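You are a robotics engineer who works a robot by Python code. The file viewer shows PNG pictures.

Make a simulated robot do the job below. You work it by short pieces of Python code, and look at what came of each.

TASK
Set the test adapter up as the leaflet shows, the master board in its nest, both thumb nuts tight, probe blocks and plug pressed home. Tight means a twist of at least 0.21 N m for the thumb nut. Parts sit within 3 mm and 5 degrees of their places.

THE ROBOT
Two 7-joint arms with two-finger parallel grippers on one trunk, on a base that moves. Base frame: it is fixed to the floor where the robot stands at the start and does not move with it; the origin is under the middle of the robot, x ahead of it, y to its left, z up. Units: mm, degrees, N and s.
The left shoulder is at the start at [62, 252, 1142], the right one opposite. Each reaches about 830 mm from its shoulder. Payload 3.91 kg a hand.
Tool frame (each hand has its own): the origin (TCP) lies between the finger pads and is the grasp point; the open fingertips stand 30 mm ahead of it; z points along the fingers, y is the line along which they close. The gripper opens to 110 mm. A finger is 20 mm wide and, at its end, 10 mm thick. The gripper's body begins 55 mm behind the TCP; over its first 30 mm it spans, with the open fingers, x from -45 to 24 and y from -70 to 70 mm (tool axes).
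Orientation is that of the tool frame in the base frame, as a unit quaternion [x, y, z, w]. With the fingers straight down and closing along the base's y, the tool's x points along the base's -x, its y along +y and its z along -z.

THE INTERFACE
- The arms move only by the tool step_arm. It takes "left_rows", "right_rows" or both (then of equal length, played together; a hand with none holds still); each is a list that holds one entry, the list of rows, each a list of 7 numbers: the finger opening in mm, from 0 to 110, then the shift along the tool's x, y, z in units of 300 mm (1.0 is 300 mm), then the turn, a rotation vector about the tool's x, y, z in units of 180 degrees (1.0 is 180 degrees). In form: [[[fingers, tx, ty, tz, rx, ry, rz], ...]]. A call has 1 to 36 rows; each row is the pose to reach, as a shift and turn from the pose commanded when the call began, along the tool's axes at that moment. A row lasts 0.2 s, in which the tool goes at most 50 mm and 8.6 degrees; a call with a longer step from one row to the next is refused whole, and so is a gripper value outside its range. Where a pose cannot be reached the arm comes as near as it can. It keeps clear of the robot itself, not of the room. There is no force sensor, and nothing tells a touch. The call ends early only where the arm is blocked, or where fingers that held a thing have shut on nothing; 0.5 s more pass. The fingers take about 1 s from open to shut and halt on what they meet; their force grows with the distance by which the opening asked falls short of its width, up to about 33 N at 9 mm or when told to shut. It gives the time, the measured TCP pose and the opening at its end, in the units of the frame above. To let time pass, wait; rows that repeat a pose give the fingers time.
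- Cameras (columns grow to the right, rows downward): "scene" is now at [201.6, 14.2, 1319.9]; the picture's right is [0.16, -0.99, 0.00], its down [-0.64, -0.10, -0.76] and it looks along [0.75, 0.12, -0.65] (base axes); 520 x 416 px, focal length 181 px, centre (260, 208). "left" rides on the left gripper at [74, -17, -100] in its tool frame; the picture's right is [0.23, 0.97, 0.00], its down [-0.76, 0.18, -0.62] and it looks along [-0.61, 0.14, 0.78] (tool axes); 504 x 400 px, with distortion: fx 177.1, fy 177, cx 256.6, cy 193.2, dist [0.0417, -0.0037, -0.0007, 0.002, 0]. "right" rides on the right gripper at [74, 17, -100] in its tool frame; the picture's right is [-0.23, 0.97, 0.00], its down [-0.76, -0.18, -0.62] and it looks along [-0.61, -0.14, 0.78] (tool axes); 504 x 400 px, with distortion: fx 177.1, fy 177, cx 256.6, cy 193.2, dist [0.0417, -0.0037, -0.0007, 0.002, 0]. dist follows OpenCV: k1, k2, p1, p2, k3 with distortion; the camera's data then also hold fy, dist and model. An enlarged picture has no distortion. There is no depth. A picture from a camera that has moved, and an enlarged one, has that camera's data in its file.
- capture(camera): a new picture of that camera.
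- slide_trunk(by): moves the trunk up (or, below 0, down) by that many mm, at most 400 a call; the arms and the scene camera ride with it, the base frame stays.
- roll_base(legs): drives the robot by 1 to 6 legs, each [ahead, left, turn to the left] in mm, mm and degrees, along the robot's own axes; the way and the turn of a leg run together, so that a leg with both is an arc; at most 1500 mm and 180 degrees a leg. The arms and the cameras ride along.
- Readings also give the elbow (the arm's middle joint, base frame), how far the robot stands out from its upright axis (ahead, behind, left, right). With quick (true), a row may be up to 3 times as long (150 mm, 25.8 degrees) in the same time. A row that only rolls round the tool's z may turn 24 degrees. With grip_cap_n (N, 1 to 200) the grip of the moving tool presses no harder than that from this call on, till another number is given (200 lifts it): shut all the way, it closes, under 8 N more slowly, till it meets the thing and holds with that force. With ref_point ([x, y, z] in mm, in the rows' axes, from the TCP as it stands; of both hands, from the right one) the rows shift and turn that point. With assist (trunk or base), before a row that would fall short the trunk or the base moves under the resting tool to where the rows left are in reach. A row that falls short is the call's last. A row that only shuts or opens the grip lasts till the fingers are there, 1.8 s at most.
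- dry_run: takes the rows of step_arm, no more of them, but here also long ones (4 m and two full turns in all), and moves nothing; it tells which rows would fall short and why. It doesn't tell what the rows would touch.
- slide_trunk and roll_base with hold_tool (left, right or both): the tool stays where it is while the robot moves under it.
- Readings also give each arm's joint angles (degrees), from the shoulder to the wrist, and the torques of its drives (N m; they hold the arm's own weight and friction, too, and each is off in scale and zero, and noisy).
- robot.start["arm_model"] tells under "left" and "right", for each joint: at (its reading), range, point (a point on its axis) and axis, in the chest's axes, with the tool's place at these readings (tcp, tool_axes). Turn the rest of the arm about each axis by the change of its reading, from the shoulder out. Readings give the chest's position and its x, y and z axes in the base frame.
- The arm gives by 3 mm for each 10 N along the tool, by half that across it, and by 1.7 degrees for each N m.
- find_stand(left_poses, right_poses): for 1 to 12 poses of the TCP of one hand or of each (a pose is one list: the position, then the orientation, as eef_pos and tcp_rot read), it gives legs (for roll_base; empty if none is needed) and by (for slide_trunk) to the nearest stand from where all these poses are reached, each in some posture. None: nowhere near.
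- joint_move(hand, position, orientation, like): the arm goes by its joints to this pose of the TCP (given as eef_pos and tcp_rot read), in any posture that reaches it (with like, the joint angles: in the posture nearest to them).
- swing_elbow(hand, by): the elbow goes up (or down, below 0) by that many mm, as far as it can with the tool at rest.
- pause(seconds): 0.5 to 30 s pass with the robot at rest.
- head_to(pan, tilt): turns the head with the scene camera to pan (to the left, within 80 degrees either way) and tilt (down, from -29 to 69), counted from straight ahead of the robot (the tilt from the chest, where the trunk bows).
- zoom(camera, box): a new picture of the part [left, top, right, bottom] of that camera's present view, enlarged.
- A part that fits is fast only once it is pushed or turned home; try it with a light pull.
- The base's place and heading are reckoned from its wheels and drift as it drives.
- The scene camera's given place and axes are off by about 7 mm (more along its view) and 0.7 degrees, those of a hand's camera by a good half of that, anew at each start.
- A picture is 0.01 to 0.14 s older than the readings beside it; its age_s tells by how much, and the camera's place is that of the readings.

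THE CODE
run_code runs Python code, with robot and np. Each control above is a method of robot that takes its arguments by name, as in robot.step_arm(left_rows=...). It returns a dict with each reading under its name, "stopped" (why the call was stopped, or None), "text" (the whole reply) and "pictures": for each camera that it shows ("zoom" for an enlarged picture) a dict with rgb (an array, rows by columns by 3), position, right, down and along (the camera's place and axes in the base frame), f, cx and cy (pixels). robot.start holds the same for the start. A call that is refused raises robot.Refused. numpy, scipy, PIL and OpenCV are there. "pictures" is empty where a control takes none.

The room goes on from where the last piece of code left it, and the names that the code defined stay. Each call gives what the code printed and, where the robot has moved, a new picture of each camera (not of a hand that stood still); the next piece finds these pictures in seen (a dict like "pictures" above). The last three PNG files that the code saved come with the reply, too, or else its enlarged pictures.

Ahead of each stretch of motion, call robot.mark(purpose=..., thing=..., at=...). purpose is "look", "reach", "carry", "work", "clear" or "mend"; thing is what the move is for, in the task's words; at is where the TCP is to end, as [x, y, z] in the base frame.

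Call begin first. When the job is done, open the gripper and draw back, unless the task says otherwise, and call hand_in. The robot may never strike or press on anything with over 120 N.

Request:
begin()

```text
The code runs in /workdir/runs/start0.
clock: 0.0
left_eef_pos: [377.4, 211.6, 1150.4]
left_tcp_rot: [-0.001, 1.0, -0.001, 0.0]
left_finger_gap: 109.9
left_joint angles: [137.8, 49.4, -77.1, 119.6, 117.7, -107.3, 76.2]
left_joint torques: [13.77, -2.89, 7.59, -4.52, 0.04, 0.08, -0.29]
left_elbow: [282.7, 486.7, 1234.7]
right_eef_pos: [415.8, -117.9, 1211.5]
right_tcp_rot: [0.001, 1.0, 0.0, -0.001]
right_finger_gap: 109.8
right_joint angles: [136.9, 28.0, -69.3, 99.8, -64.6, 115.2, -98.9]
right_joint torques: [10.84, 0.14, 4.44, -3.52, 0.0, 0.06, 0.05]
right_elbow: [345.9, -383.7, 1259.8]
trunk travel left (down, up): [-405.0, 109.0]
robot x, y, heading: [3.1, -3.3, -0.1]
stands out: [463.0, 289.0, 555.0, 456.0]
chest position: [43.9, -0.9, 1150.4]
chest axes: [[0.8966, 0.0, -0.4428], [0.0, 1.0, 0.0], [0.4428, 0.0, 0.8966]]
head pan, tilt: [9.0, 40.4]
at 0 s; pictures: scene, right, left
```

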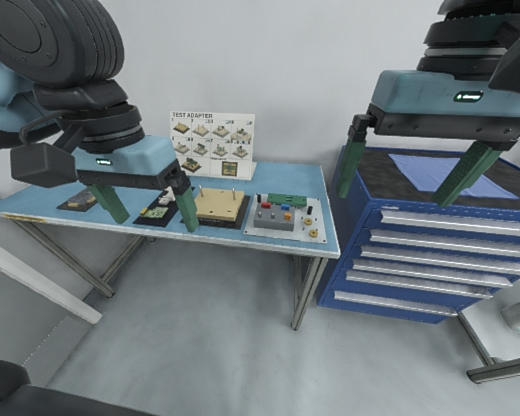

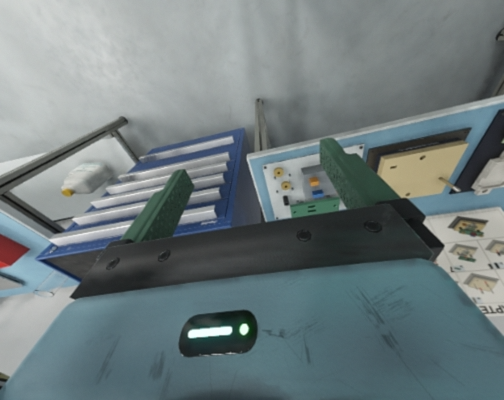

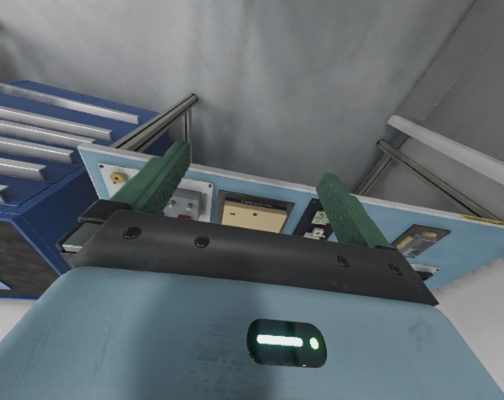

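```python
from PIL import Image
import json
print({k:(v if k not in('pictures','text') else '...') for k,v in robot.start.items()})
def Z(cam,box,name,scale=1):
    r=robot.zoom(camera=cam,box=box); p=r['pictures']['zoom']
    im=Image.fromarray(p['rgb'])
    if scale!=1: im=im.resize((int(im.width*scale),int(im.height*scale)),Image.LANCZOS)
    im.save(name+'.png'); return p
p1=Z('scene',[165,105,260,185],'a',2)
p2=Z('scene',[235,180,335,250],'b',2)
p3=Z('scene',[130,175,255,240],'c',2)
print({k:v for k,v in p1.items() if k!='rgb'},p1['rgb'].shape)
```

```text
{'stopped': None, 'text': '...', 'clock': 0.0, 'left_eef_pos': [377.4, 211.6, 1150.4], 'left_tcp_rot': [-0.001, 1.0, -0.001, 0.0], 'left_finger_gap': 109.9, 'left_joint angles': [137.8, 49.4, -77.1, 119.6, 117.7, -107.3, 76.2], 'left_joint torques': [13.77, -2.89, 7.59, -4.52, 0.04, 0.08, -0.29], 'left_elbow': [282.7, 486.7, 1234.7], 'right_eef_pos': [415.8, -117.9, 1211.5], 'right_tcp_rot': [0.001, 1.0, 0.0, -0.001], 'right_finger_gap': 109.8, 'right_joint angles': [136.9, 28.0, -69.3, 99.8, -64.6, 115.2, -98.9], 'right_joint torques': [10.84, 0.14, 4.44, -3.52, 0.0, 0.06, 0.05], 'right_elbow': [345.9, -383.7, 1259.8], 'trunk travel left (down, up)': [-405.0, 109.0], 'robot x, y, heading': [3.1, -3.3, -0.1], 'stands out': [463.0, 289.0, 555.0, 456.0], 'chest position': [43.9, -0.9, 1150.4], 'chest axes': [[0.8966, 0.0, -0.4428], [0.0, 1.0, 0.0], [0.4428, 0.0, 0.8966]], 'head pan, tilt': [9.0, 40.4], 'pictures': '...', 'arm_model': {'left': {'at': [137.76, 49.42, -77.14, 119.63, 117.67, -107.28, 76.25], 'range': [[-66.0, 170.0], [-23.0, 147.0], [-147.0, 147.0], [2.0, 144.0], [-164.0, 164.0], [-115.0, 115.0], [-172.0, 172.0]], 'point': [[20.0, 182.0, 0.0], [20.0, 252.0, 0.0], [63.7, 327.8, 48.1], [175.5, 485.7, 181.2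], [199.1, 405.0, 240.3], [214.4, 211.4, 317.3], [238.7, 211.4, 268.0]], 'axis': [[0.0, -1.0, 0.0], [-0.7403, 0.0, 0.6723], [-0.4373, -0.7595, -0.4816], [0.8354, -0.1447, -0.5303], [-0.0733, 0.9268, -0.3684], [-0.8704, -0.2398, -0.43], [-0.4431, 0.0008, 0.8965]], 'slides': [False, False, False, False, False, False, False], 'tcp': [298.6, 211.3, 146.9], 'tool_axes': [[-0.8965, -0.0021, -0.4431], [-0.0015, 1.0, -0.0016], [0.4431, -0.0008, -0.8965]]}, 'right': {'at': [136.85, 27.96, -69.28, 99.77, -64.56, 115.16, -98.95], 'range': [[-66.0, 170.0], [-23.0, 147.0], [-147.0, 147.0], [2.0, 144.0], [-164.0, 164.0], [-115.0, 115.0], [-172.0, 172.0]], 'point': [[20.0, -182.0, 0.0], [20.0, -252.0, 0.0], [80.3, -298.8, 64.3], [222.3, -383.3, 231.3], [234.3, -305.1, 296.9], [221.5, -118.4, 389.8], [245.8, -118.3, 340.4]], 'axis': [[0.0, -1.0, 0.0], [0.7296, 0.0, -0.6839], [0.604, -0.4689, 0.6444], [-0.7959, -0.3125, 0.5186], [-0.0613, 0.8937, 0.4445], [-0.8859, 0.1564, -0.4368], [0.4423, 0.0006, -0.8969]], 'slides': [False, False, False, False, False, False, False], 'tcp': [305.5, -118.3, 219.4], 'tool_axes': [[-0.8969, 0.0009, -0.4423], [0.0005, 1.0, 0.0009], [0.4423, 0.0006, -0.8969]]}}}
{'position': array([ 201.6,   14.2, 1319.9]), 'right': array([ 0.1559, -0.9878,  0.    ]), 'down': array([-0.6407, -0.1011, -0.7611]), 'along': array([ 0.7518,  0.1186, -0.6486]), 'f': 941.0, 'cx': 507.0, 'cy': 535.6, 'age_s': 0.045} (416, 520, 3)
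at 0 s; pictures: a.png, b.png, c.png
```

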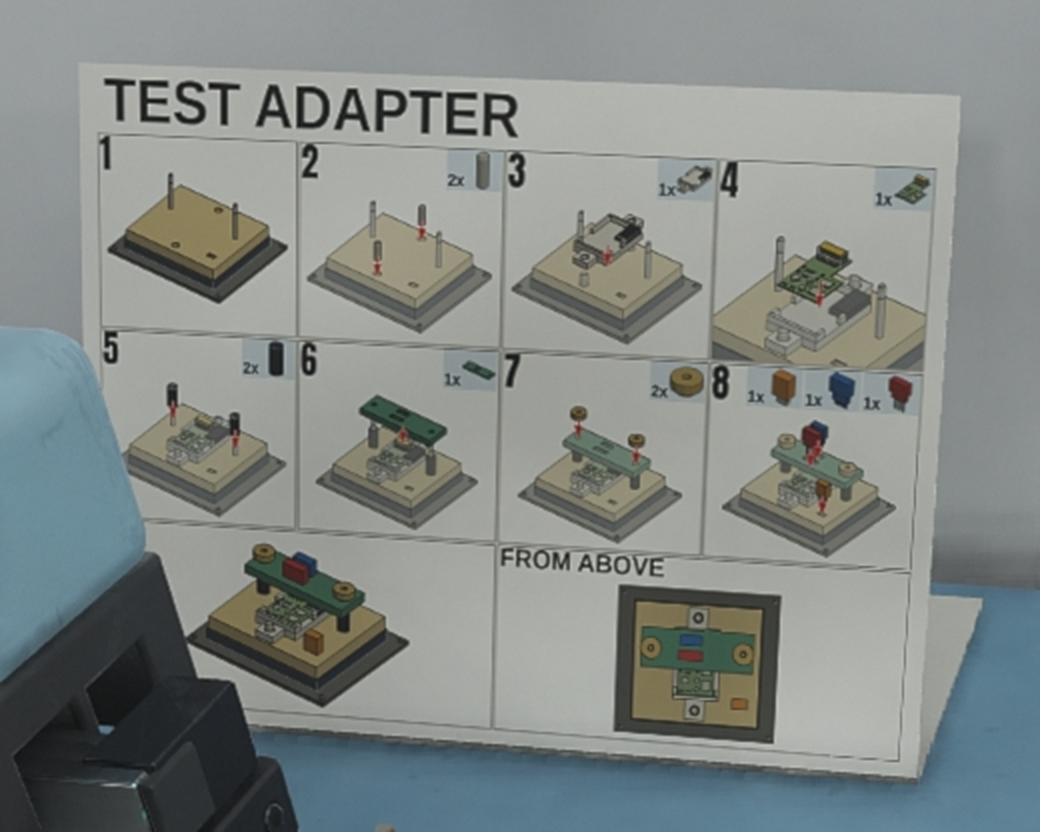

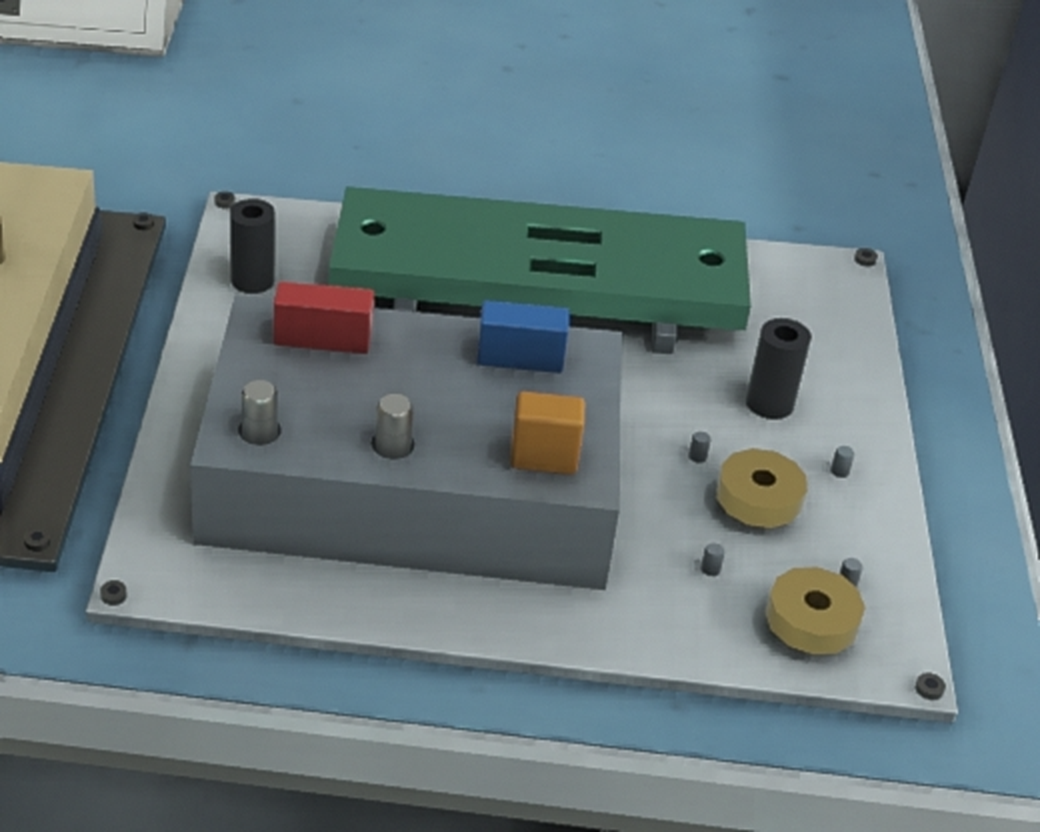

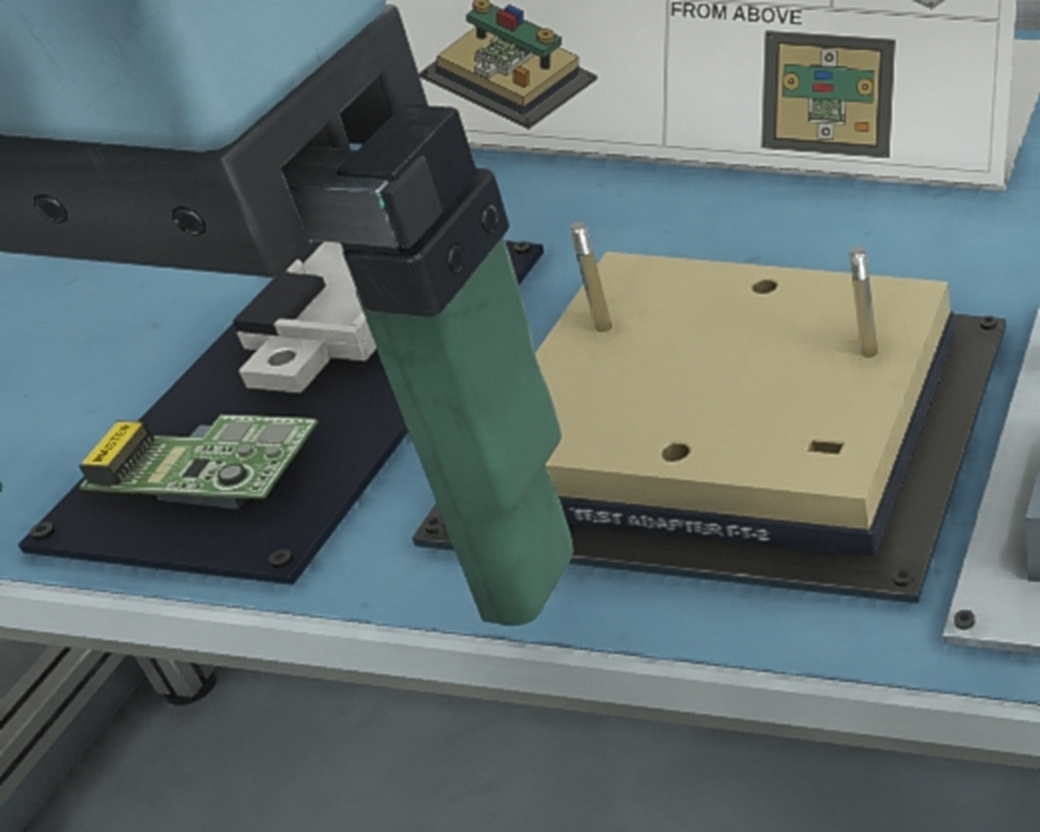

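```python
p1=Z('scene',[205,115,255,147],'a',2)
p2=Z('scene',[170,135,215,180],'b',2)
p3=Z('scene',[208,138,258,180],'c',2)
```

```text
at 0 s; pictures: a.png, b.png, c.png
```

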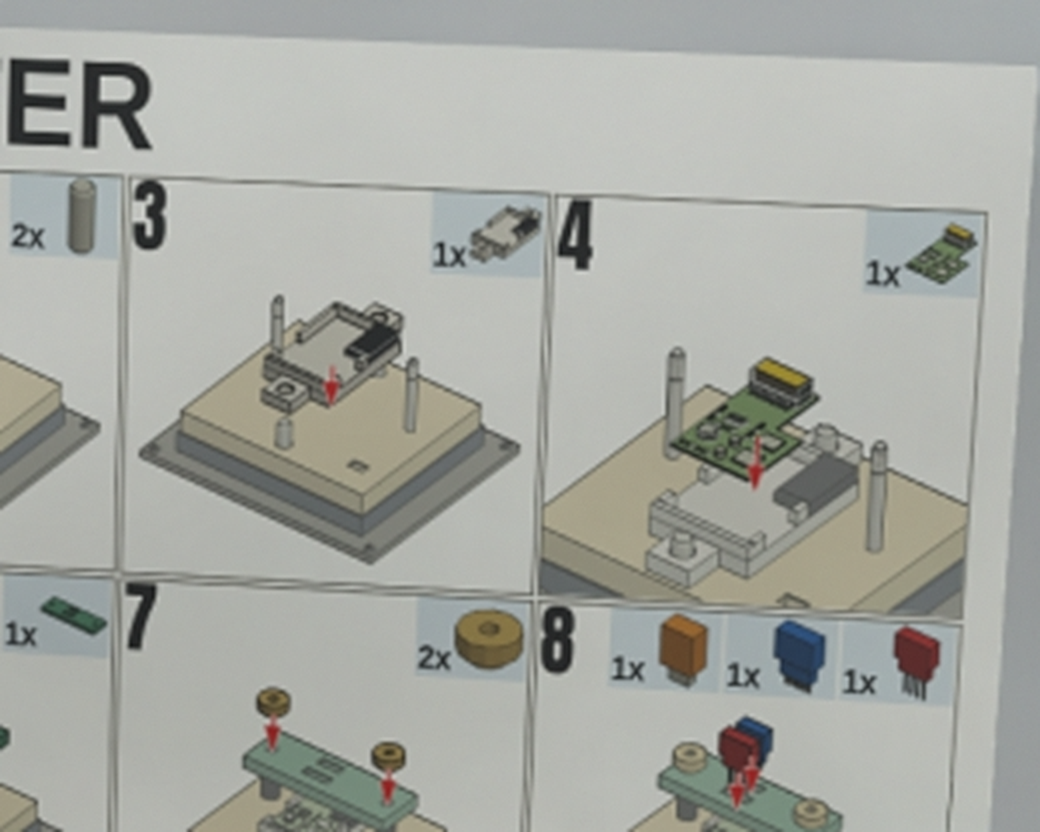

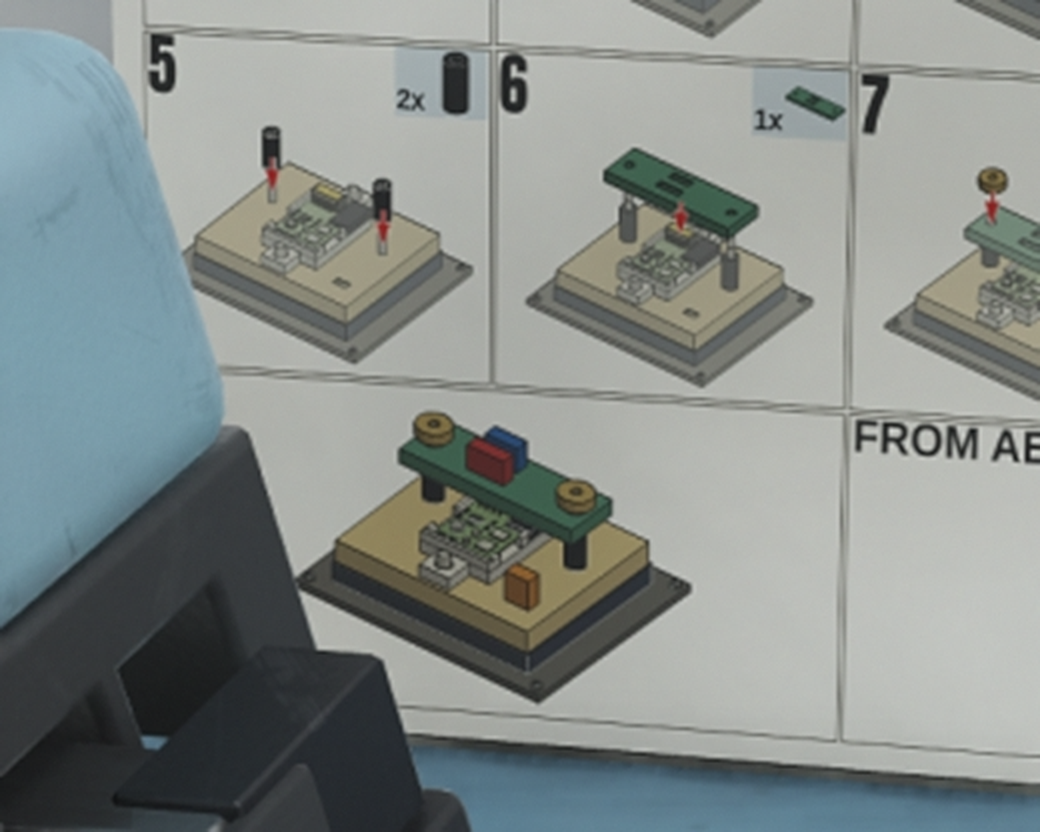

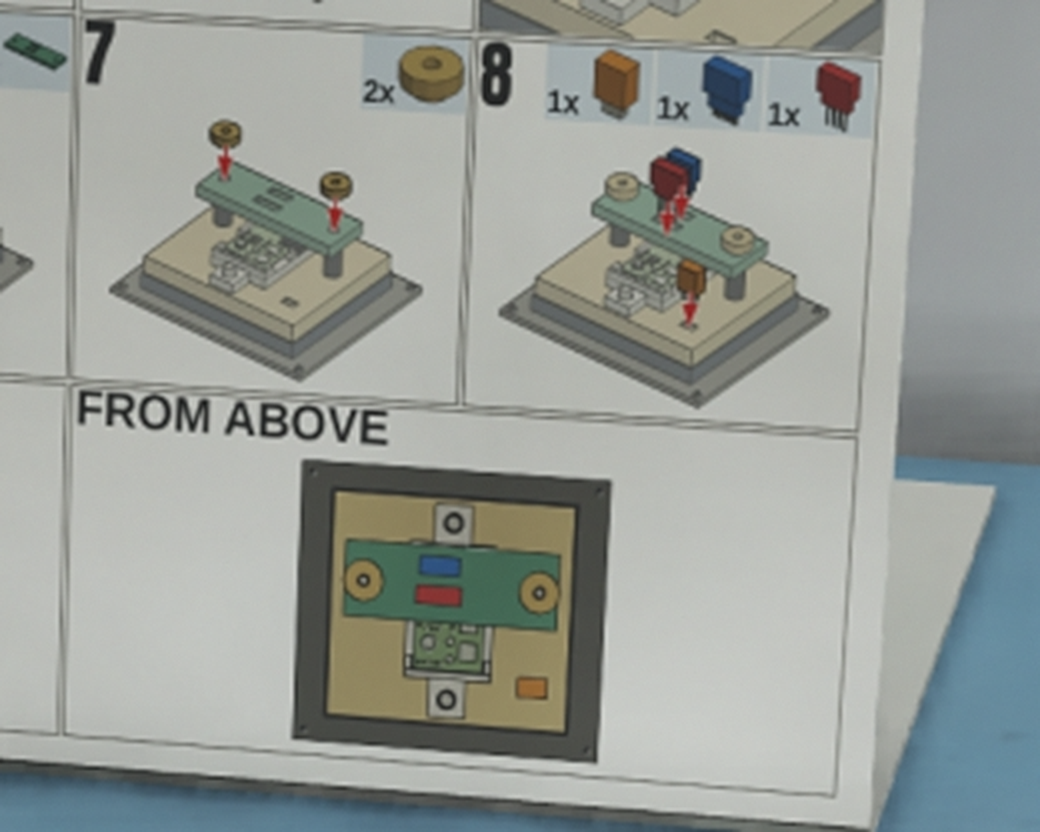

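```python
import cv2, pickle
from scipy.spatial.transform import Rotation as Rot
from scipy.optimize import least_squares
S0=robot.start['pictures']
for k in S0: print(k,{a:b for a,b in S0[k].items() if a!='rgb'})
pr=Z('right',[255,135,355,225],'a',2)
pl=Z('left',[205,175,345,250],'b',2)
ps=Z('scene',[40,165,150,235],'c',2)
```

```text
scene {'position': array([ 201.6,   14.2, 1319.9]), 'right': array([ 0.1559, -0.9878,  0.    ]), 'down': array([-0.6407, -0.1011, -0.7611]), 'along': array([ 0.7518,  0.1186, -0.6486]), 'f': 181.0, 'cx': 260.0, 'cy': 208.0, 'age_s': 0.045}
right {'position': array([ 340.5, -101.6, 1312.6]), 'right': array([0.2277, 0.9737, 0.001 ]), 'down': array([ 0.7624, -0.179 ,  0.622 ]), 'along': array([ 0.6058, -0.1409, -0.7831]), 'f': 177.1, 'cx': 256.6, 'cy': 193.2, 'fy': 177.0, 'dist': array([ 0.0417, -0.0037, -0.0007,  0.002 ,  0.    ]), 'model': 'radial', 'age_s': 0.023}
left {'position': array([ 304.1,  193.9, 1250.8]), 'right': array([-2.298e-01,  9.733e-01,  8.000e-04]), 'down': array([0.7612, 0.1792, 0.6232]), 'along': array([ 0.6064,  0.1438, -0.7821]), 'f': 177.1, 'cx': 256.6, 'cy': 193.2, 'fy': 177.0, 'dist': array([ 0.0417, -0.0037, -0.0007,  0.002 ,  0.    ]), 'model': 'radial', 'age_s': 0.034}
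at 0 s; pictures: a.png, b.png, c.png
```

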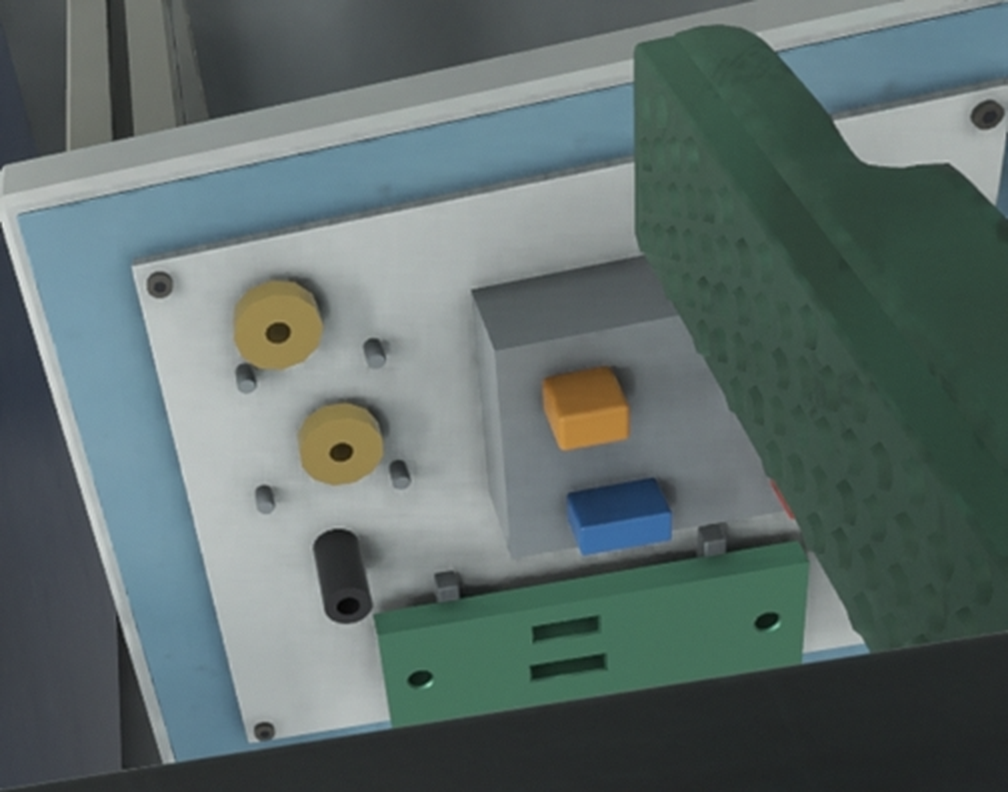

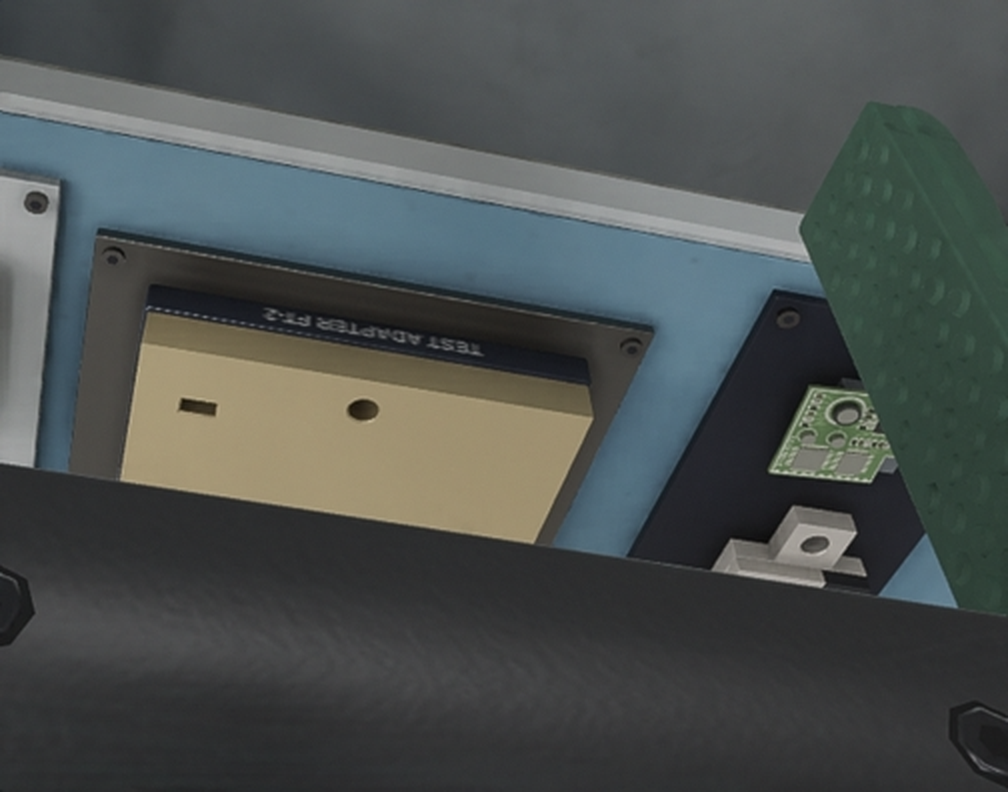

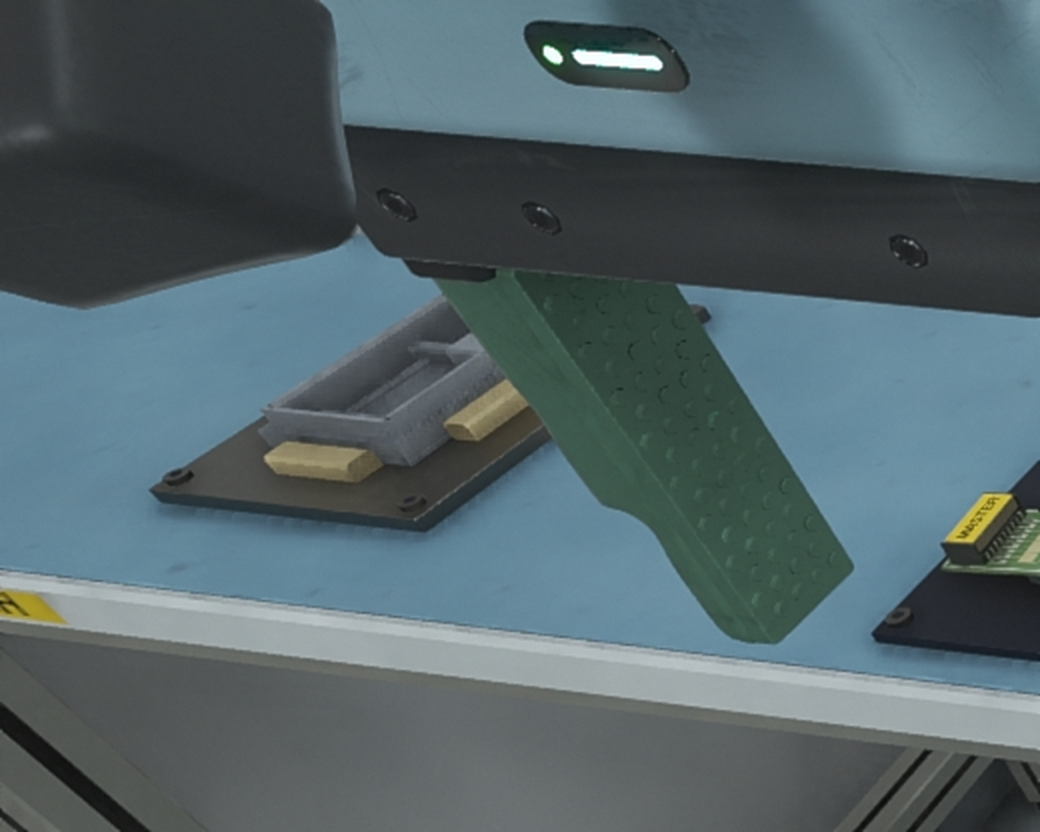

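```python
V={}
ST={'r':robot.start}
def Z(cam,box,name,scale=2,save=True):
    r=robot.zoom(camera=cam,box=[float(b) for b in box]); p=dict(r['pictures']['zoom'])
    im=Image.fromarray(p['rgb'])
    if scale!=1: im=im.resize((int(im.width*scale),int(im.height*scale)),Image.BICUBIC)
    if save: im.save(name+'.png')
    p['img']=np.array(im); p['f']*=scale; p['cx']*=scale; p['cy']*=scale
    if 'fy' in p: p['fy']*=scale
    p['cam']=cam; p['state']={k:v for k,v in r.items() if k not in('pictures','text')}
    V[name]=p; return p
def ray(p,uv):
    if isinstance(p,str): p=V[p]
    d=p['right']*(uv[0]-p['cx'])/p['f']+p['down']*(uv[1]-p['cy'])/p.get('fy',p['f'])+p['along']
    return np.array(p['position'],float),d/np.linalg.norm(d)
def proj(p,X):
    if isinstance(p,str): p=V[p]
    d=np.array(X,float)-p['position']
    z=d@p['along']
    return np.stack([p['cx']+p['f']*(d@p['right'])/z,p['cy']+p.get('fy',p['f'])*(d@p['down'])/z],-1)
def tri(*obs):
    A=np.zeros((3,3));b=np.zeros(3);rs=[]
    for p,uv in obs:
        o,d=ray(p,uv);M=np.eye(3)-np.outer(d,d);A+=M;b+=M@o;rs.append((o,M))
    X=np.linalg.solve(A,b)
    return X.round(1),[round(float(np.linalg.norm(M@(X-o))),1) for o,M in rs]
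def onz(p,uv,z):
    o,d=ray(p,uv);return (o+d*(z-o[2])/d[2]).round(1)
Z('scene',[235,180,335,250],'s0t',save=False);Z('scene',[130,175,255,240],'s0a',save=False)
Z('right',[255,135,355,225],'r0t',save=False);Z('left',[205,175,345,250],'l0a',save=False)
print(V['r0t']['state'].keys(), {k:v for k,v in V['r0t'].items() if k not in('rgb','img','state')})
for n,a,b in [('trayFR',(930,685),(160,285)),('trayBR',(866,256),(264,731)),('trayFL',(113,591),(987,115)),('nut1',(817,600),(278,332)),('nut2',(763,478),(341,452)),('spR',(785,333),(348,605)),('brR',(710,258),(420,679)),('brL',(372,228),(767,621))]:
    print(n,tri(('s0t',a),('r0t',b)))
for n,a,b in [('trayFL',(964,618),(36,203)),('adFR',(902,577),(113,256)),('holeF',(676,452),(363,409)),('sock',(826,447),(198,407)),('nesthole',(282,358),(815,544)),('blkFR',(280,556),(787,319))]:
    print(n,tri(('s0a',a),('l0a',b)))
Z('right',[365,120,475,205],'r0a');Z('left',[90,150,220,235],'l0t')
```

```text
dict_keys(['stopped', '4.41 times; it has an f, cx and cy of its own']) {'position': array([ 340.5, -101.6, 1312.6]), 'right': array([0.2277, 0.9737, 0.001 ]), 'down': array([ 0.7624, -0.179 ,  0.622 ]), 'along': array([ 0.6058, -0.1409, -0.7831]), 'f': 1562.4, 'cx': 83.6, 'cy': 510.6, 'age_s': 0.023, 'cam': 'right'}
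trayFR (array([ 607.3, -135.4,  855.9]), [2.1, 2.1])
trayBR (array([ 833.7, -135.7,  851.5]), [2.4, 2.4])
trayFL (array([605.5, 126.1, 856.9]), [1.2, 1.2])
nut1 (array([627.5, -99.9, 867. ]), [1.9, 1.9])
nut2 (array([683.8, -85.7, 864.6]), [1.8, 1.8])
spR (array([739.9, -92.7, 883.7]), [2.0, 2.0])
brR (array([798.7, -69.7, 869.7]), [2.0, 2.0])
brL (array([796.2,  62.5, 871. ]), [1.5, 1.5])
trayFL (array([630.1, 132.7, 833.5]), [2.0, 2.0])
adFR (array([650.8, 165.6, 832.4]), [2.1, 2.1])
holeF (array([689.1, 280.8, 857.7]), [2.3, 2.3])
sock (array([698.9, 211.4, 862.3]), [2.7, 2.7])
nesthole (array([767.9, 539.3, 820.8]), [2.6, 2.6])
blkFR (array([639.6, 468.5, 807.2]), [1.0, 1.0])
at 0 s; pictures: r0a.png, l0t.png
```

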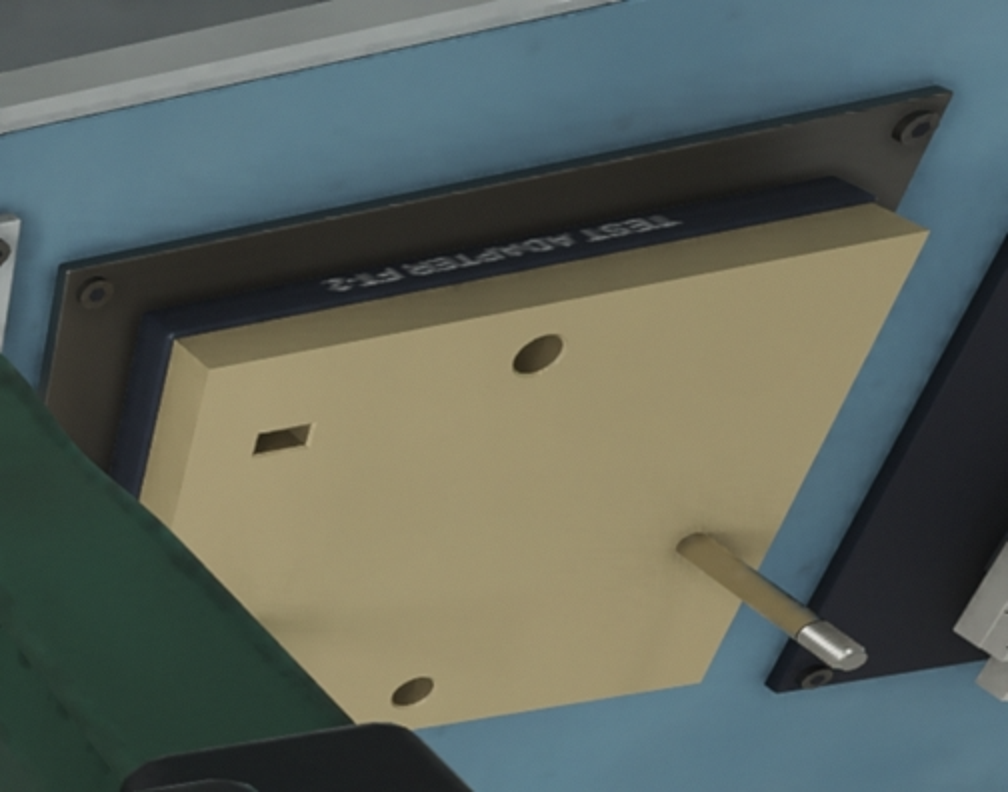

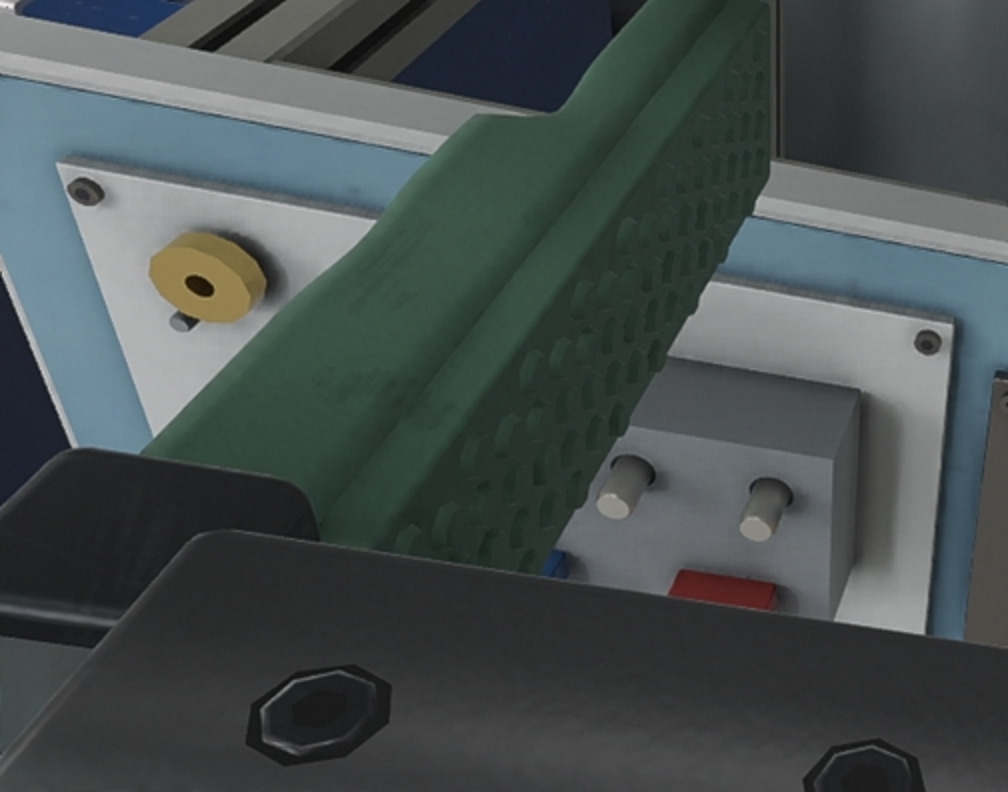

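```python
for n,a,b in [('adFR',(95,293),(113,256)),('adFL',(918,128),(631,347)),('holeF',(538,354),(363,409)),('sock',(283,439),(198,407))]:
    print(n,tri(('r0a',a),('l0a',b)))
for n,a,b in [('trayFR',(160,285),(84,192)),('trayFL',(987,115),(928,342)),('nut1',(278,332),(199,286))]:
    print(n,tri(('r0t',a),('l0t',b)))
print(tri(('r0a',(412,691)),('s0a',(764,287))),tri(('r0a',(851,659)),('s0a',(579,227))),tri(('r0a',(538,354)),('s0a',(676,452))))
print('nest',onz('s0a',(282,358),858),onz('l0a',(815,544),858),'board',onz('s0a',(230,474),862),'edge',onz('s0t',(500,735),843),onz('r0t',(500,110),843))
print('leaflet',onz('s0a',(1003,187),845))
R0=np.diag([-1.,1,-1])
def Ry(yaw): return Rot.from_euler('z',yaw,degrees=True).as_matrix()@R0
def Q(yaw): return Rot.from_matrix(Ry(yaw)).as_quat().tolist()
L=[[800,510,885]+Q(180),[750,275,915]+Q(0),[660,500,890]+Q(90)]
Rr=[[670,80,915]+Q(0),[675,275,915]+Q(0),[815,275,915]+Q(0),[800,0,890]+Q(-90),[770,275,950]+Q(90),[630,-100,885]+Q(0),[770,341,960]+Q(0),[770,341,960]+Q(120),[770,341,960]+Q(-120)]
r=robot.find_stand(left_poses=L,right_poses=Rr);print(r)
```

```text
adFR (array([636.7, 165. , 845.5]), [4.7, 4.7])
adFL (array([635.9, 383.9, 845.6]), [4.6, 4.6])
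holeF (array([665.9, 274.4, 877.9]), [4.9, 4.9])
sock (array([679.2, 209. , 878.5]), [5.1, 5.1])
trayFR (array([ 617.2, -136.5,  846.5]), [5.4, 5.4])
trayFL (array([616.6, 133.4, 845.4]), [5.0, 5.0])
nut1 (array([637.5, -99.9, 858.6]), [5.5, 5.5])
(array([782.3, 265.4, 883.5]), [1.1, 1.1]) (array([735.3, 329. , 943.5]), [0.4, 0.4]) (array([653.3, 262.2, 888. ]), [0.6, 0.6])
nest [722.1 498.7 858. ] [731.3 510.5 858. ] board [635.7 470.7 862. ] edge [578.8  -2.6 843. ] [575.2 -19.6 843. ]
leaflet [955.9 180.5 845. ]
{'stopped': None, 'text': 'legs: [[300.0, 300.0, 0.0]]\nby: 0.0', 'legs': [[300.0, 300.0, 0.0]], 'by': 0.0, 'pictures': {}}
at 0 s; pictures: scene
```

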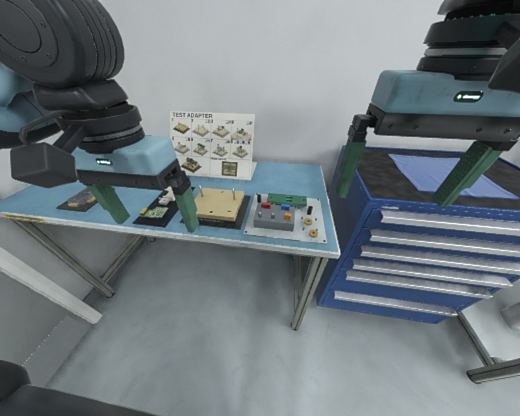

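```python
AM=robot.start['arm_model']
CH_R=np.array(robot.start['chest axes']).T; CH_p=np.array(robot.start['chest position'])
def fk(h,q,cp=CH_p,cR=CH_R,full=False):
    m=AM[h];R=np.eye(3);t=np.zeros(3);pts=[]
    for i in range(7):
        a=np.array(m['axis'][i]);a=a/np.linalg.norm(a);p=np.array(m['point'][i])
        pts.append(cp+cR@(R@p+t))
        Ri=cv2.Rodrigues(a*np.radians(q[i]-m['at'][i]))[0]
        t=t+R@(p-Ri@p);R=R@Ri
    P=cp+cR@(R@np.array(m['tcp'])+t);RR=cR@R@np.array(m['tool_axes']).T
    return (P,RR,pts) if full else (P,RR)
def ik(h,P,R,q0,cp=CH_p,cR=CH_R):
    rg=np.array(AM[h]['range']);mid=rg.mean(1);half=(rg[:,1]-rg[:,0])/2
    def f(q):
        p,r=fk(h,q,cp,cR)
        return np.r_[p-P,300*cv2.Rodrigues(r@R.T)[0].ravel(),0.5*((q-mid)/half)**4,0.002*(q-q0)]
    s=least_squares(f,np.clip(q0,rg[:,0]+.1,rg[:,1]-.1),bounds=(rg[:,0],rg[:,1]),max_nfev=60)
    return s.x.round(0),round(float(np.linalg.norm(s.fun[:6])),1)
for bx,by in [(240,200),(280,220)]:
  cp=CH_p+[bx,by,0];print('stand',bx,by)
  for h,ps in [('left',[(800,510,885,0),(735,275,915,0),(640,480,890,90),(755,340,960,0)]),('right',[(670,80,915,0),(665,275,915,0),(805,275,915,0),(805,0,890,-90),(805,0,890,90),(755,275,950,90),(755,275,950,-90),(635,-100,885,0),(755,341,960,0),(755,209,960,0)])]:
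    for p in ps:
        print(h,p,*ik(h,np.array(p[:3]),Ry(p[3]),np.array(AM[h]['at']),cp))
```

```text
stand 240 200
left (800, 510, 885, 0) [104.  48. -83.  87.  82. -88.  39.] 0.0
left (735, 275, 915, 0) [113.  24. -91.  97.  86. -88.  73.] 0.0
left (640, 480, 890, 90) [ 94.  63. -77. 126.  79. -91. 151.] 0.0
left (755, 340, 960, 0) [116.  33. -88.  98.  90. -92.  65.] 0.0
right (670, 80, 915, 0) [ 101.   34.  -79.  115. -100.   97. -101.] 0.0
right (665, 275, 915, 0) [111.   2. -91.  91. -95.  89. -90.] 0.0
right (805, 275, 915, 0) [ 112.   -8.  -90.   52.  -93.   88. -120.] 0.0
right (805, 0, 890, -90) [ 102.   34.  -79.   86. -102.   92.  -40.] 0.0
right (805, 0, 890, 90) [ 145.   20. -147.  111. -100.   39. -172.] 119.4
right (755, 275, 950, 90) [ 124.    2. -100.   90.  -90.   79. -172.] 82.4
right (755, 275, 950, -90) [118.  -3. -93.  70. -88.  88. -18.] 0.0
right (635, -100, 885, 0) [  96.   67.  -80.  126. -101.   88. -121.] 0.0
right (755, 341, 960, 0) [ 118.  -16.  -92.   53.  -87.   89. -112.] 0.0
right (755, 209, 960, 0) [ 116.    9.  -88.   82.  -91.   92. -107.] 0.0
stand 280 220
left (800, 510, 885, 0) [109.  52. -91.  98.  84. -84.  47.] 0.0
left (735, 275, 915, 0) [114.  23. -94. 104.  87. -86.  81.] 0.0
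left (640, 480, 890, 90) [ 99.  64. -83. 134.  78. -89. 160.] 0.0
left (755, 340, 960, 0) [116.  33. -89. 106.  90. -91.  73.] 0.0
right (670, 80, 915, 0) [104.  40. -84. 125. -98.  94. -95.] 0.0
right (665, 275, 915, 0) [114.   5. -94. 102. -93.  87. -82.] 0.0
right (805, 275, 915, 0) [ 112.    0.  -90.   71.  -94.   88. -110.] 0.0
right (805, 0, 890, -90) [110.  42. -91.  97. -96.  85. -35.] 0.0
right (805, 0, 890, 90) [ 147.   24. -147.  117. -102.   41. -172.] 105.7
right (755, 275, 950, 90) [ 122.    5.  -97.   96.  -90.   82. -172.] 57.7
right (755, 275, 950, -90) [117.   3. -92.  84. -89.  89.  -9.] 0.0
right (635, -100, 885, 0) [  94.   75.  -79.  134. -102.   86. -121.] 0.0
right (755, 341, 960, 0) [ 122.   -9.  -96.   71.  -83.   86. -101.] 0.0
right (755, 209, 960, 0) [ 123.   14.  -97.   95.  -84.   84. -101.] 0.0
at 0 s; pictures: none, as the robot has not moved
```

```python
def upd(r):
    ST['r']=r
    return r
def show(r=None):
    r=r or ST['r']
    print({k:v for k,v in r.items() if k not in('pictures','text','arm_model')})
robot.mark(purpose='reach',thing='test adapter and its parts',at=[683,97,1121])
r=upd(robot.roll_base(legs=[[267,215,0]]));show()
r=upd(robot.slide_trunk(by=-90));show()
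```

```text
{'stopped': None, 'clock': 2.6, 'left_eef_pos': [642.7, 422.5, 1152.5], 'left_tcp_rot': [0.002, 1.0, -0.001, 0.001], 'left_finger_gap': 109.9, 'left_joint angles': [137.8, 49.4, -77.1, 119.6, 117.7, -107.3, 76.2], 'left_joint torques': [14.13, -2.97, 7.05, -4.34, -0.04, 0.02, -0.2], 'left_elbow': [548.2, 697.5, 1236.2], 'right_eef_pos': [679.1, 92.2, 1213.3], 'right_tcp_rot': [0.003, 1.0, 0.0, 0.0], 'right_finger_gap': 109.8, 'right_joint angles': [136.9, 28.0, -69.3, 99.8, -64.5, 115.2, -98.9], 'right_joint torques': [10.64, 0.06, 4.59, -3.2, -0.05, -0.03, 0.08], 'right_elbow': [610.6, -167.3, 1261.1], 'trunk travel left (down, up)': [-405.0, 109.0], 'robot x, y, heading': [266.1, 215.6, -0.3], 'stands out': [461.0, 290.0, 554.0, 456.0], 'chest position': [308.7, 212.9, 1151.3], 'chest axes': [[0.8971, -0.004, -0.4419], [0.0048, 1.0, 0.0006], [0.4419, -0.0027, 0.8971]], 'head pan, tilt': [9.0, 40.4]}
{'stopped': None, 'clock': 4.3, 'left_eef_pos': [644.0, 423.9, 1061.4], 'left_tcp_rot': [0.002, 1.0, -0.001, 0.002], 'left_finger_gap': 109.9, 'left_joint angles': [133.2, 47.3, -61.8, 122.4, 117.0, -115.1, 83.1], 'left_joint torques': [13.82, -1.32, 6.47, -3.7, -0.05, 0.11, -0.27], 'left_elbow': [586.6, 689.9, 1111.1], 'right_eef_pos': [680.3, 93.3, 1122.4], 'right_tcp_rot': [0.003, 1.0, 0.0, 0.001], 'right_finger_gap': 109.8, 'right_joint angles': [143.7, 28.5, -68.0, 102.7, -62.8, 115.1, -96.0], 'right_joint torques': [10.49, 0.77, 4.16, -3.47, -0.06, -0.03, 0.11], 'right_elbow': [624.9, -174.5, 1169.7], 'trunk travel left (down, up)': [-315.0, 199.0], 'robot x, y, heading': [266.6, 216.0, -0.3], 'stands out': [465.0, 314.0, 553.0, 458.0], 'chest position': [327.0, 214.1, 1061.4], 'chest axes': [[0.8394, -0.004, -0.5435], [0.0048, 1.0, 0.0], [0.5435, -0.0026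, 0.8394]], 'head pan, tilt': [9.0, 40.4]}
at 4 s; pictures: scene, right, left
```

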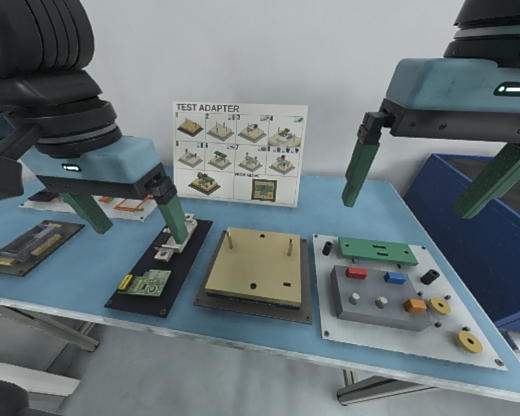

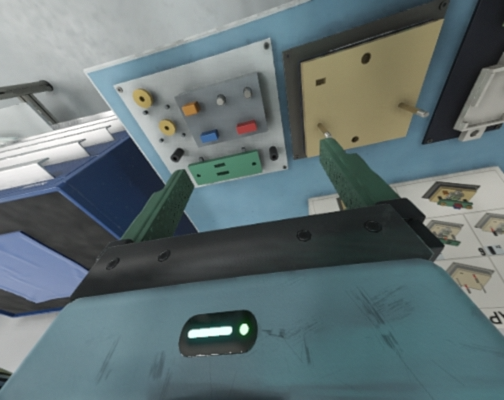

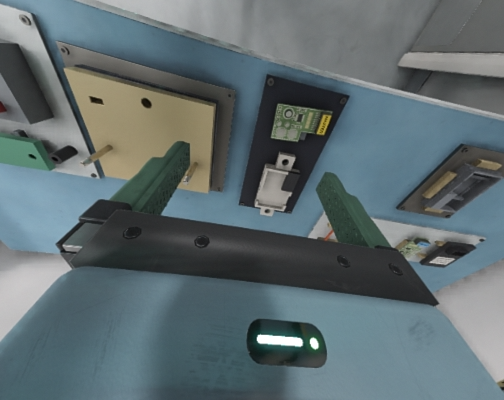

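```python
import time
t0=time.time()
def snap(cam,name,box=None,pts=None,pad=25):
    """6x mosaic, undistorted pinhole"""
    c=robot.capture(camera=cam)['pictures'][cam]
    H,W=c['rgb'].shape[:2]
    if pts is not None:
        d=np.array(pts,float)-c['position'];z=d@c['along'];x=(d@c['right'])/z;y=(d@c['down'])/z
        r2=x*x+y*y;k=1+0.0417*r2-0.0037*r2*r2 if cam!='scene' else 1
        u=c['cx']+c['f']*x*k;v=c['cy']+c['f']*y*k
        box=[u.min()-pad,v.min()-pad,u.max()+pad,v.max()+pad]
    box=[max(0,box[0]),max(0,box[1]),min(W,box[2]),min(H,box[3])]
    tw,th=W/6,H/6
    nx=max(1,int(np.ceil((box[2]-box[0]-tw)/(tw*0.85)))+1);ny=max(1,int(np.ceil((box[3]-box[1]-th)/(th*0.85)))+1)
    xs=np.linspace(box[0],box[2]-tw,nx) if nx>1 else [np.clip((box[0]+box[2]-tw)/2,0,W-tw)]
    ys=np.linspace(box[1],box[3]-th,ny) if ny>1 else [np.clip((box[1]+box[3]-th)/2,0,H-th)]
    F=1080.;CX=1600.;CY=1250.
    acc=np.zeros((2500,3200,3),np.float32);w=np.zeros((2500,3200),np.float32)
    for x in xs:
        for y in ys:
            p=robot.zoom(camera=cam,box=[float(x),float(y),float(x+tw),float(y+th)])['pictures']['zoom']
            s=F/p['f'];sy=F/p.get('fy',p['f'])
            # continuous coords: U=CX+s*(u-cx); index = coord-0.5
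            ox=CX+s*(0.5-p['cx'])-0.5;oy=CY+sy*(0.5-p['cy'])-0.5
            h_,w_=p['rgb'].shape[:2]
            x0=max(0,int(ox)-1);y0=max(0,int(oy)-1);x1=min(3200,int(ox+s*w_)+2);y1=min(2500,int(oy+sy*h_)+2)
            if x1<=x0 or y1<=y0: continue
            M=np.array([[s,0,ox-x0],[0,sy,oy-y0]])
            ww=np.minimum.outer(np.minimum(np.arange(h_),np.arange(h_)[::-1]),np.minimum(np.arange(w_),np.arange(w_)[::-1])).astype(np.float32)
            a=cv2.warpAffine(p['rgb'].astype(np.float32),M,(x1-x0,y1-y0),flags=cv2.INTER_CUBIC,borderMode=cv2.BORDER_REPLICATE)
            b=cv2.warpAffine(ww,M,(x1-x0,y1-y0))
            acc[y0:y1,x0:x1]+=a*b[...,None];w[y0:y1,x0:x1]+=b
    img=np.clip(acc/np.maximum(w,1e-6)[...,None],0,255).astype(np.uint8)
    v={k:np.array(p[k],float) for k in('position','right','down','along')}
    v['nom']={k:v[k].copy() for k in('position','right','down','along')}
    v.update(f=F,cx=CX,cy=CY,img=img,cam=cam,state={k:x for k,x in ST['r'].items() if k not in('pictures','text')})
    yy,xx=np.nonzero(w[::4,::4]>0);v['ext']=[xx.min()*4,yy.min()*4,xx.max()*4,yy.max()*4]
    V[name]=v
    if 'applycal' in globals(): applycal(name)
    return v
def crop(name,box=None,out='a',maxw=1200,marks=None,grid=True,gamma=1.0,lines=None):
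    v=V[name];box=[int(b) for b in (box if box is not None else v['ext'])]
    im=Image.fromarray(v['img']).crop(box);s=min(maxw/im.width,maxw*0.85/im.height)
    im=np.array(im.resize((int(round(im.width*s)),int(round(im.height*s))),Image.BICUBIC))
    if gamma!=1: im=(255*(im/255.)**gamma).astype(np.uint8)
    if grid:
        st=[k for k in(10,20,50,100,200) if k*s>=65][0]
        for u in range((box[0]//st+1)*st,box[2],st):
            x=int((u-box[0])*s);cv2.line(im,(x,0),(x,8),(255,255,0),1);cv2.putText(im,str(u),(x-18,22),0,0.42,(255,255,0),1,cv2.LINE_AA)
            for w in range((box[1]//st+1)*st,box[3],st):
                y=int((w-box[1])*s);cv2.drawMarker(im,(x,y),(255,255,0),cv2.MARKER_CROSS,4,1)
        for w in range((box[1]//st+1)*st,box[3],st):
            y=int((w-box[1])*s);cv2.putText(im,str(w),(2,y+4),0,0.42,(255,255,0),1,cv2.LINE_AA)
    T=lambda uv:(np.array(uv,float)-box[:2])*s-0.5
    for m in (marks if marks is not None else []):
        x,y=T(m);cv2.drawMarker(im,(int(round(x)),int(round(y))),(255,0,255),cv2.MARKER_CROSS,11,1)
    cols=[(255,0,0),(0,255,255),(255,0,255),(0,255,0)]
    for i,l in enumerate(lines or []):
        col=cols[0]
        if isinstance(l,tuple): l,ci=l;col=cols[ci]
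        l=np.array(l,float)
        if l.shape[1]==3: l=proj(v,l)
        cv2.polylines(im,[np.round(T(l)*16).astype(np.int32)],False,col,1,cv2.LINE_AA,4)
    if out: Image.fromarray(im).save(out+'.png');print(out,name,box,'scale',round(s,3))
    return im
snap('scene','s1',[100,200,515,375]);snap('right','r1',[105,0,504,195]);snap('left','l1',[0,5,355,225])
crop('s1',None,'a',1600);crop('r1',None,'b',1600);crop('l1',None,'c',1600)
print(time.time()-t0)
```

```text
a s1 [648, 1204, 3120, 2244] scale 0.647
b r1 [688, 116, 3032, 1260] scale 0.683
c l1 [100, 140, 2196, 1440] scale 0.763
32.17837476730347
at 4 s; pictures: a.png, b.png, c.png
```

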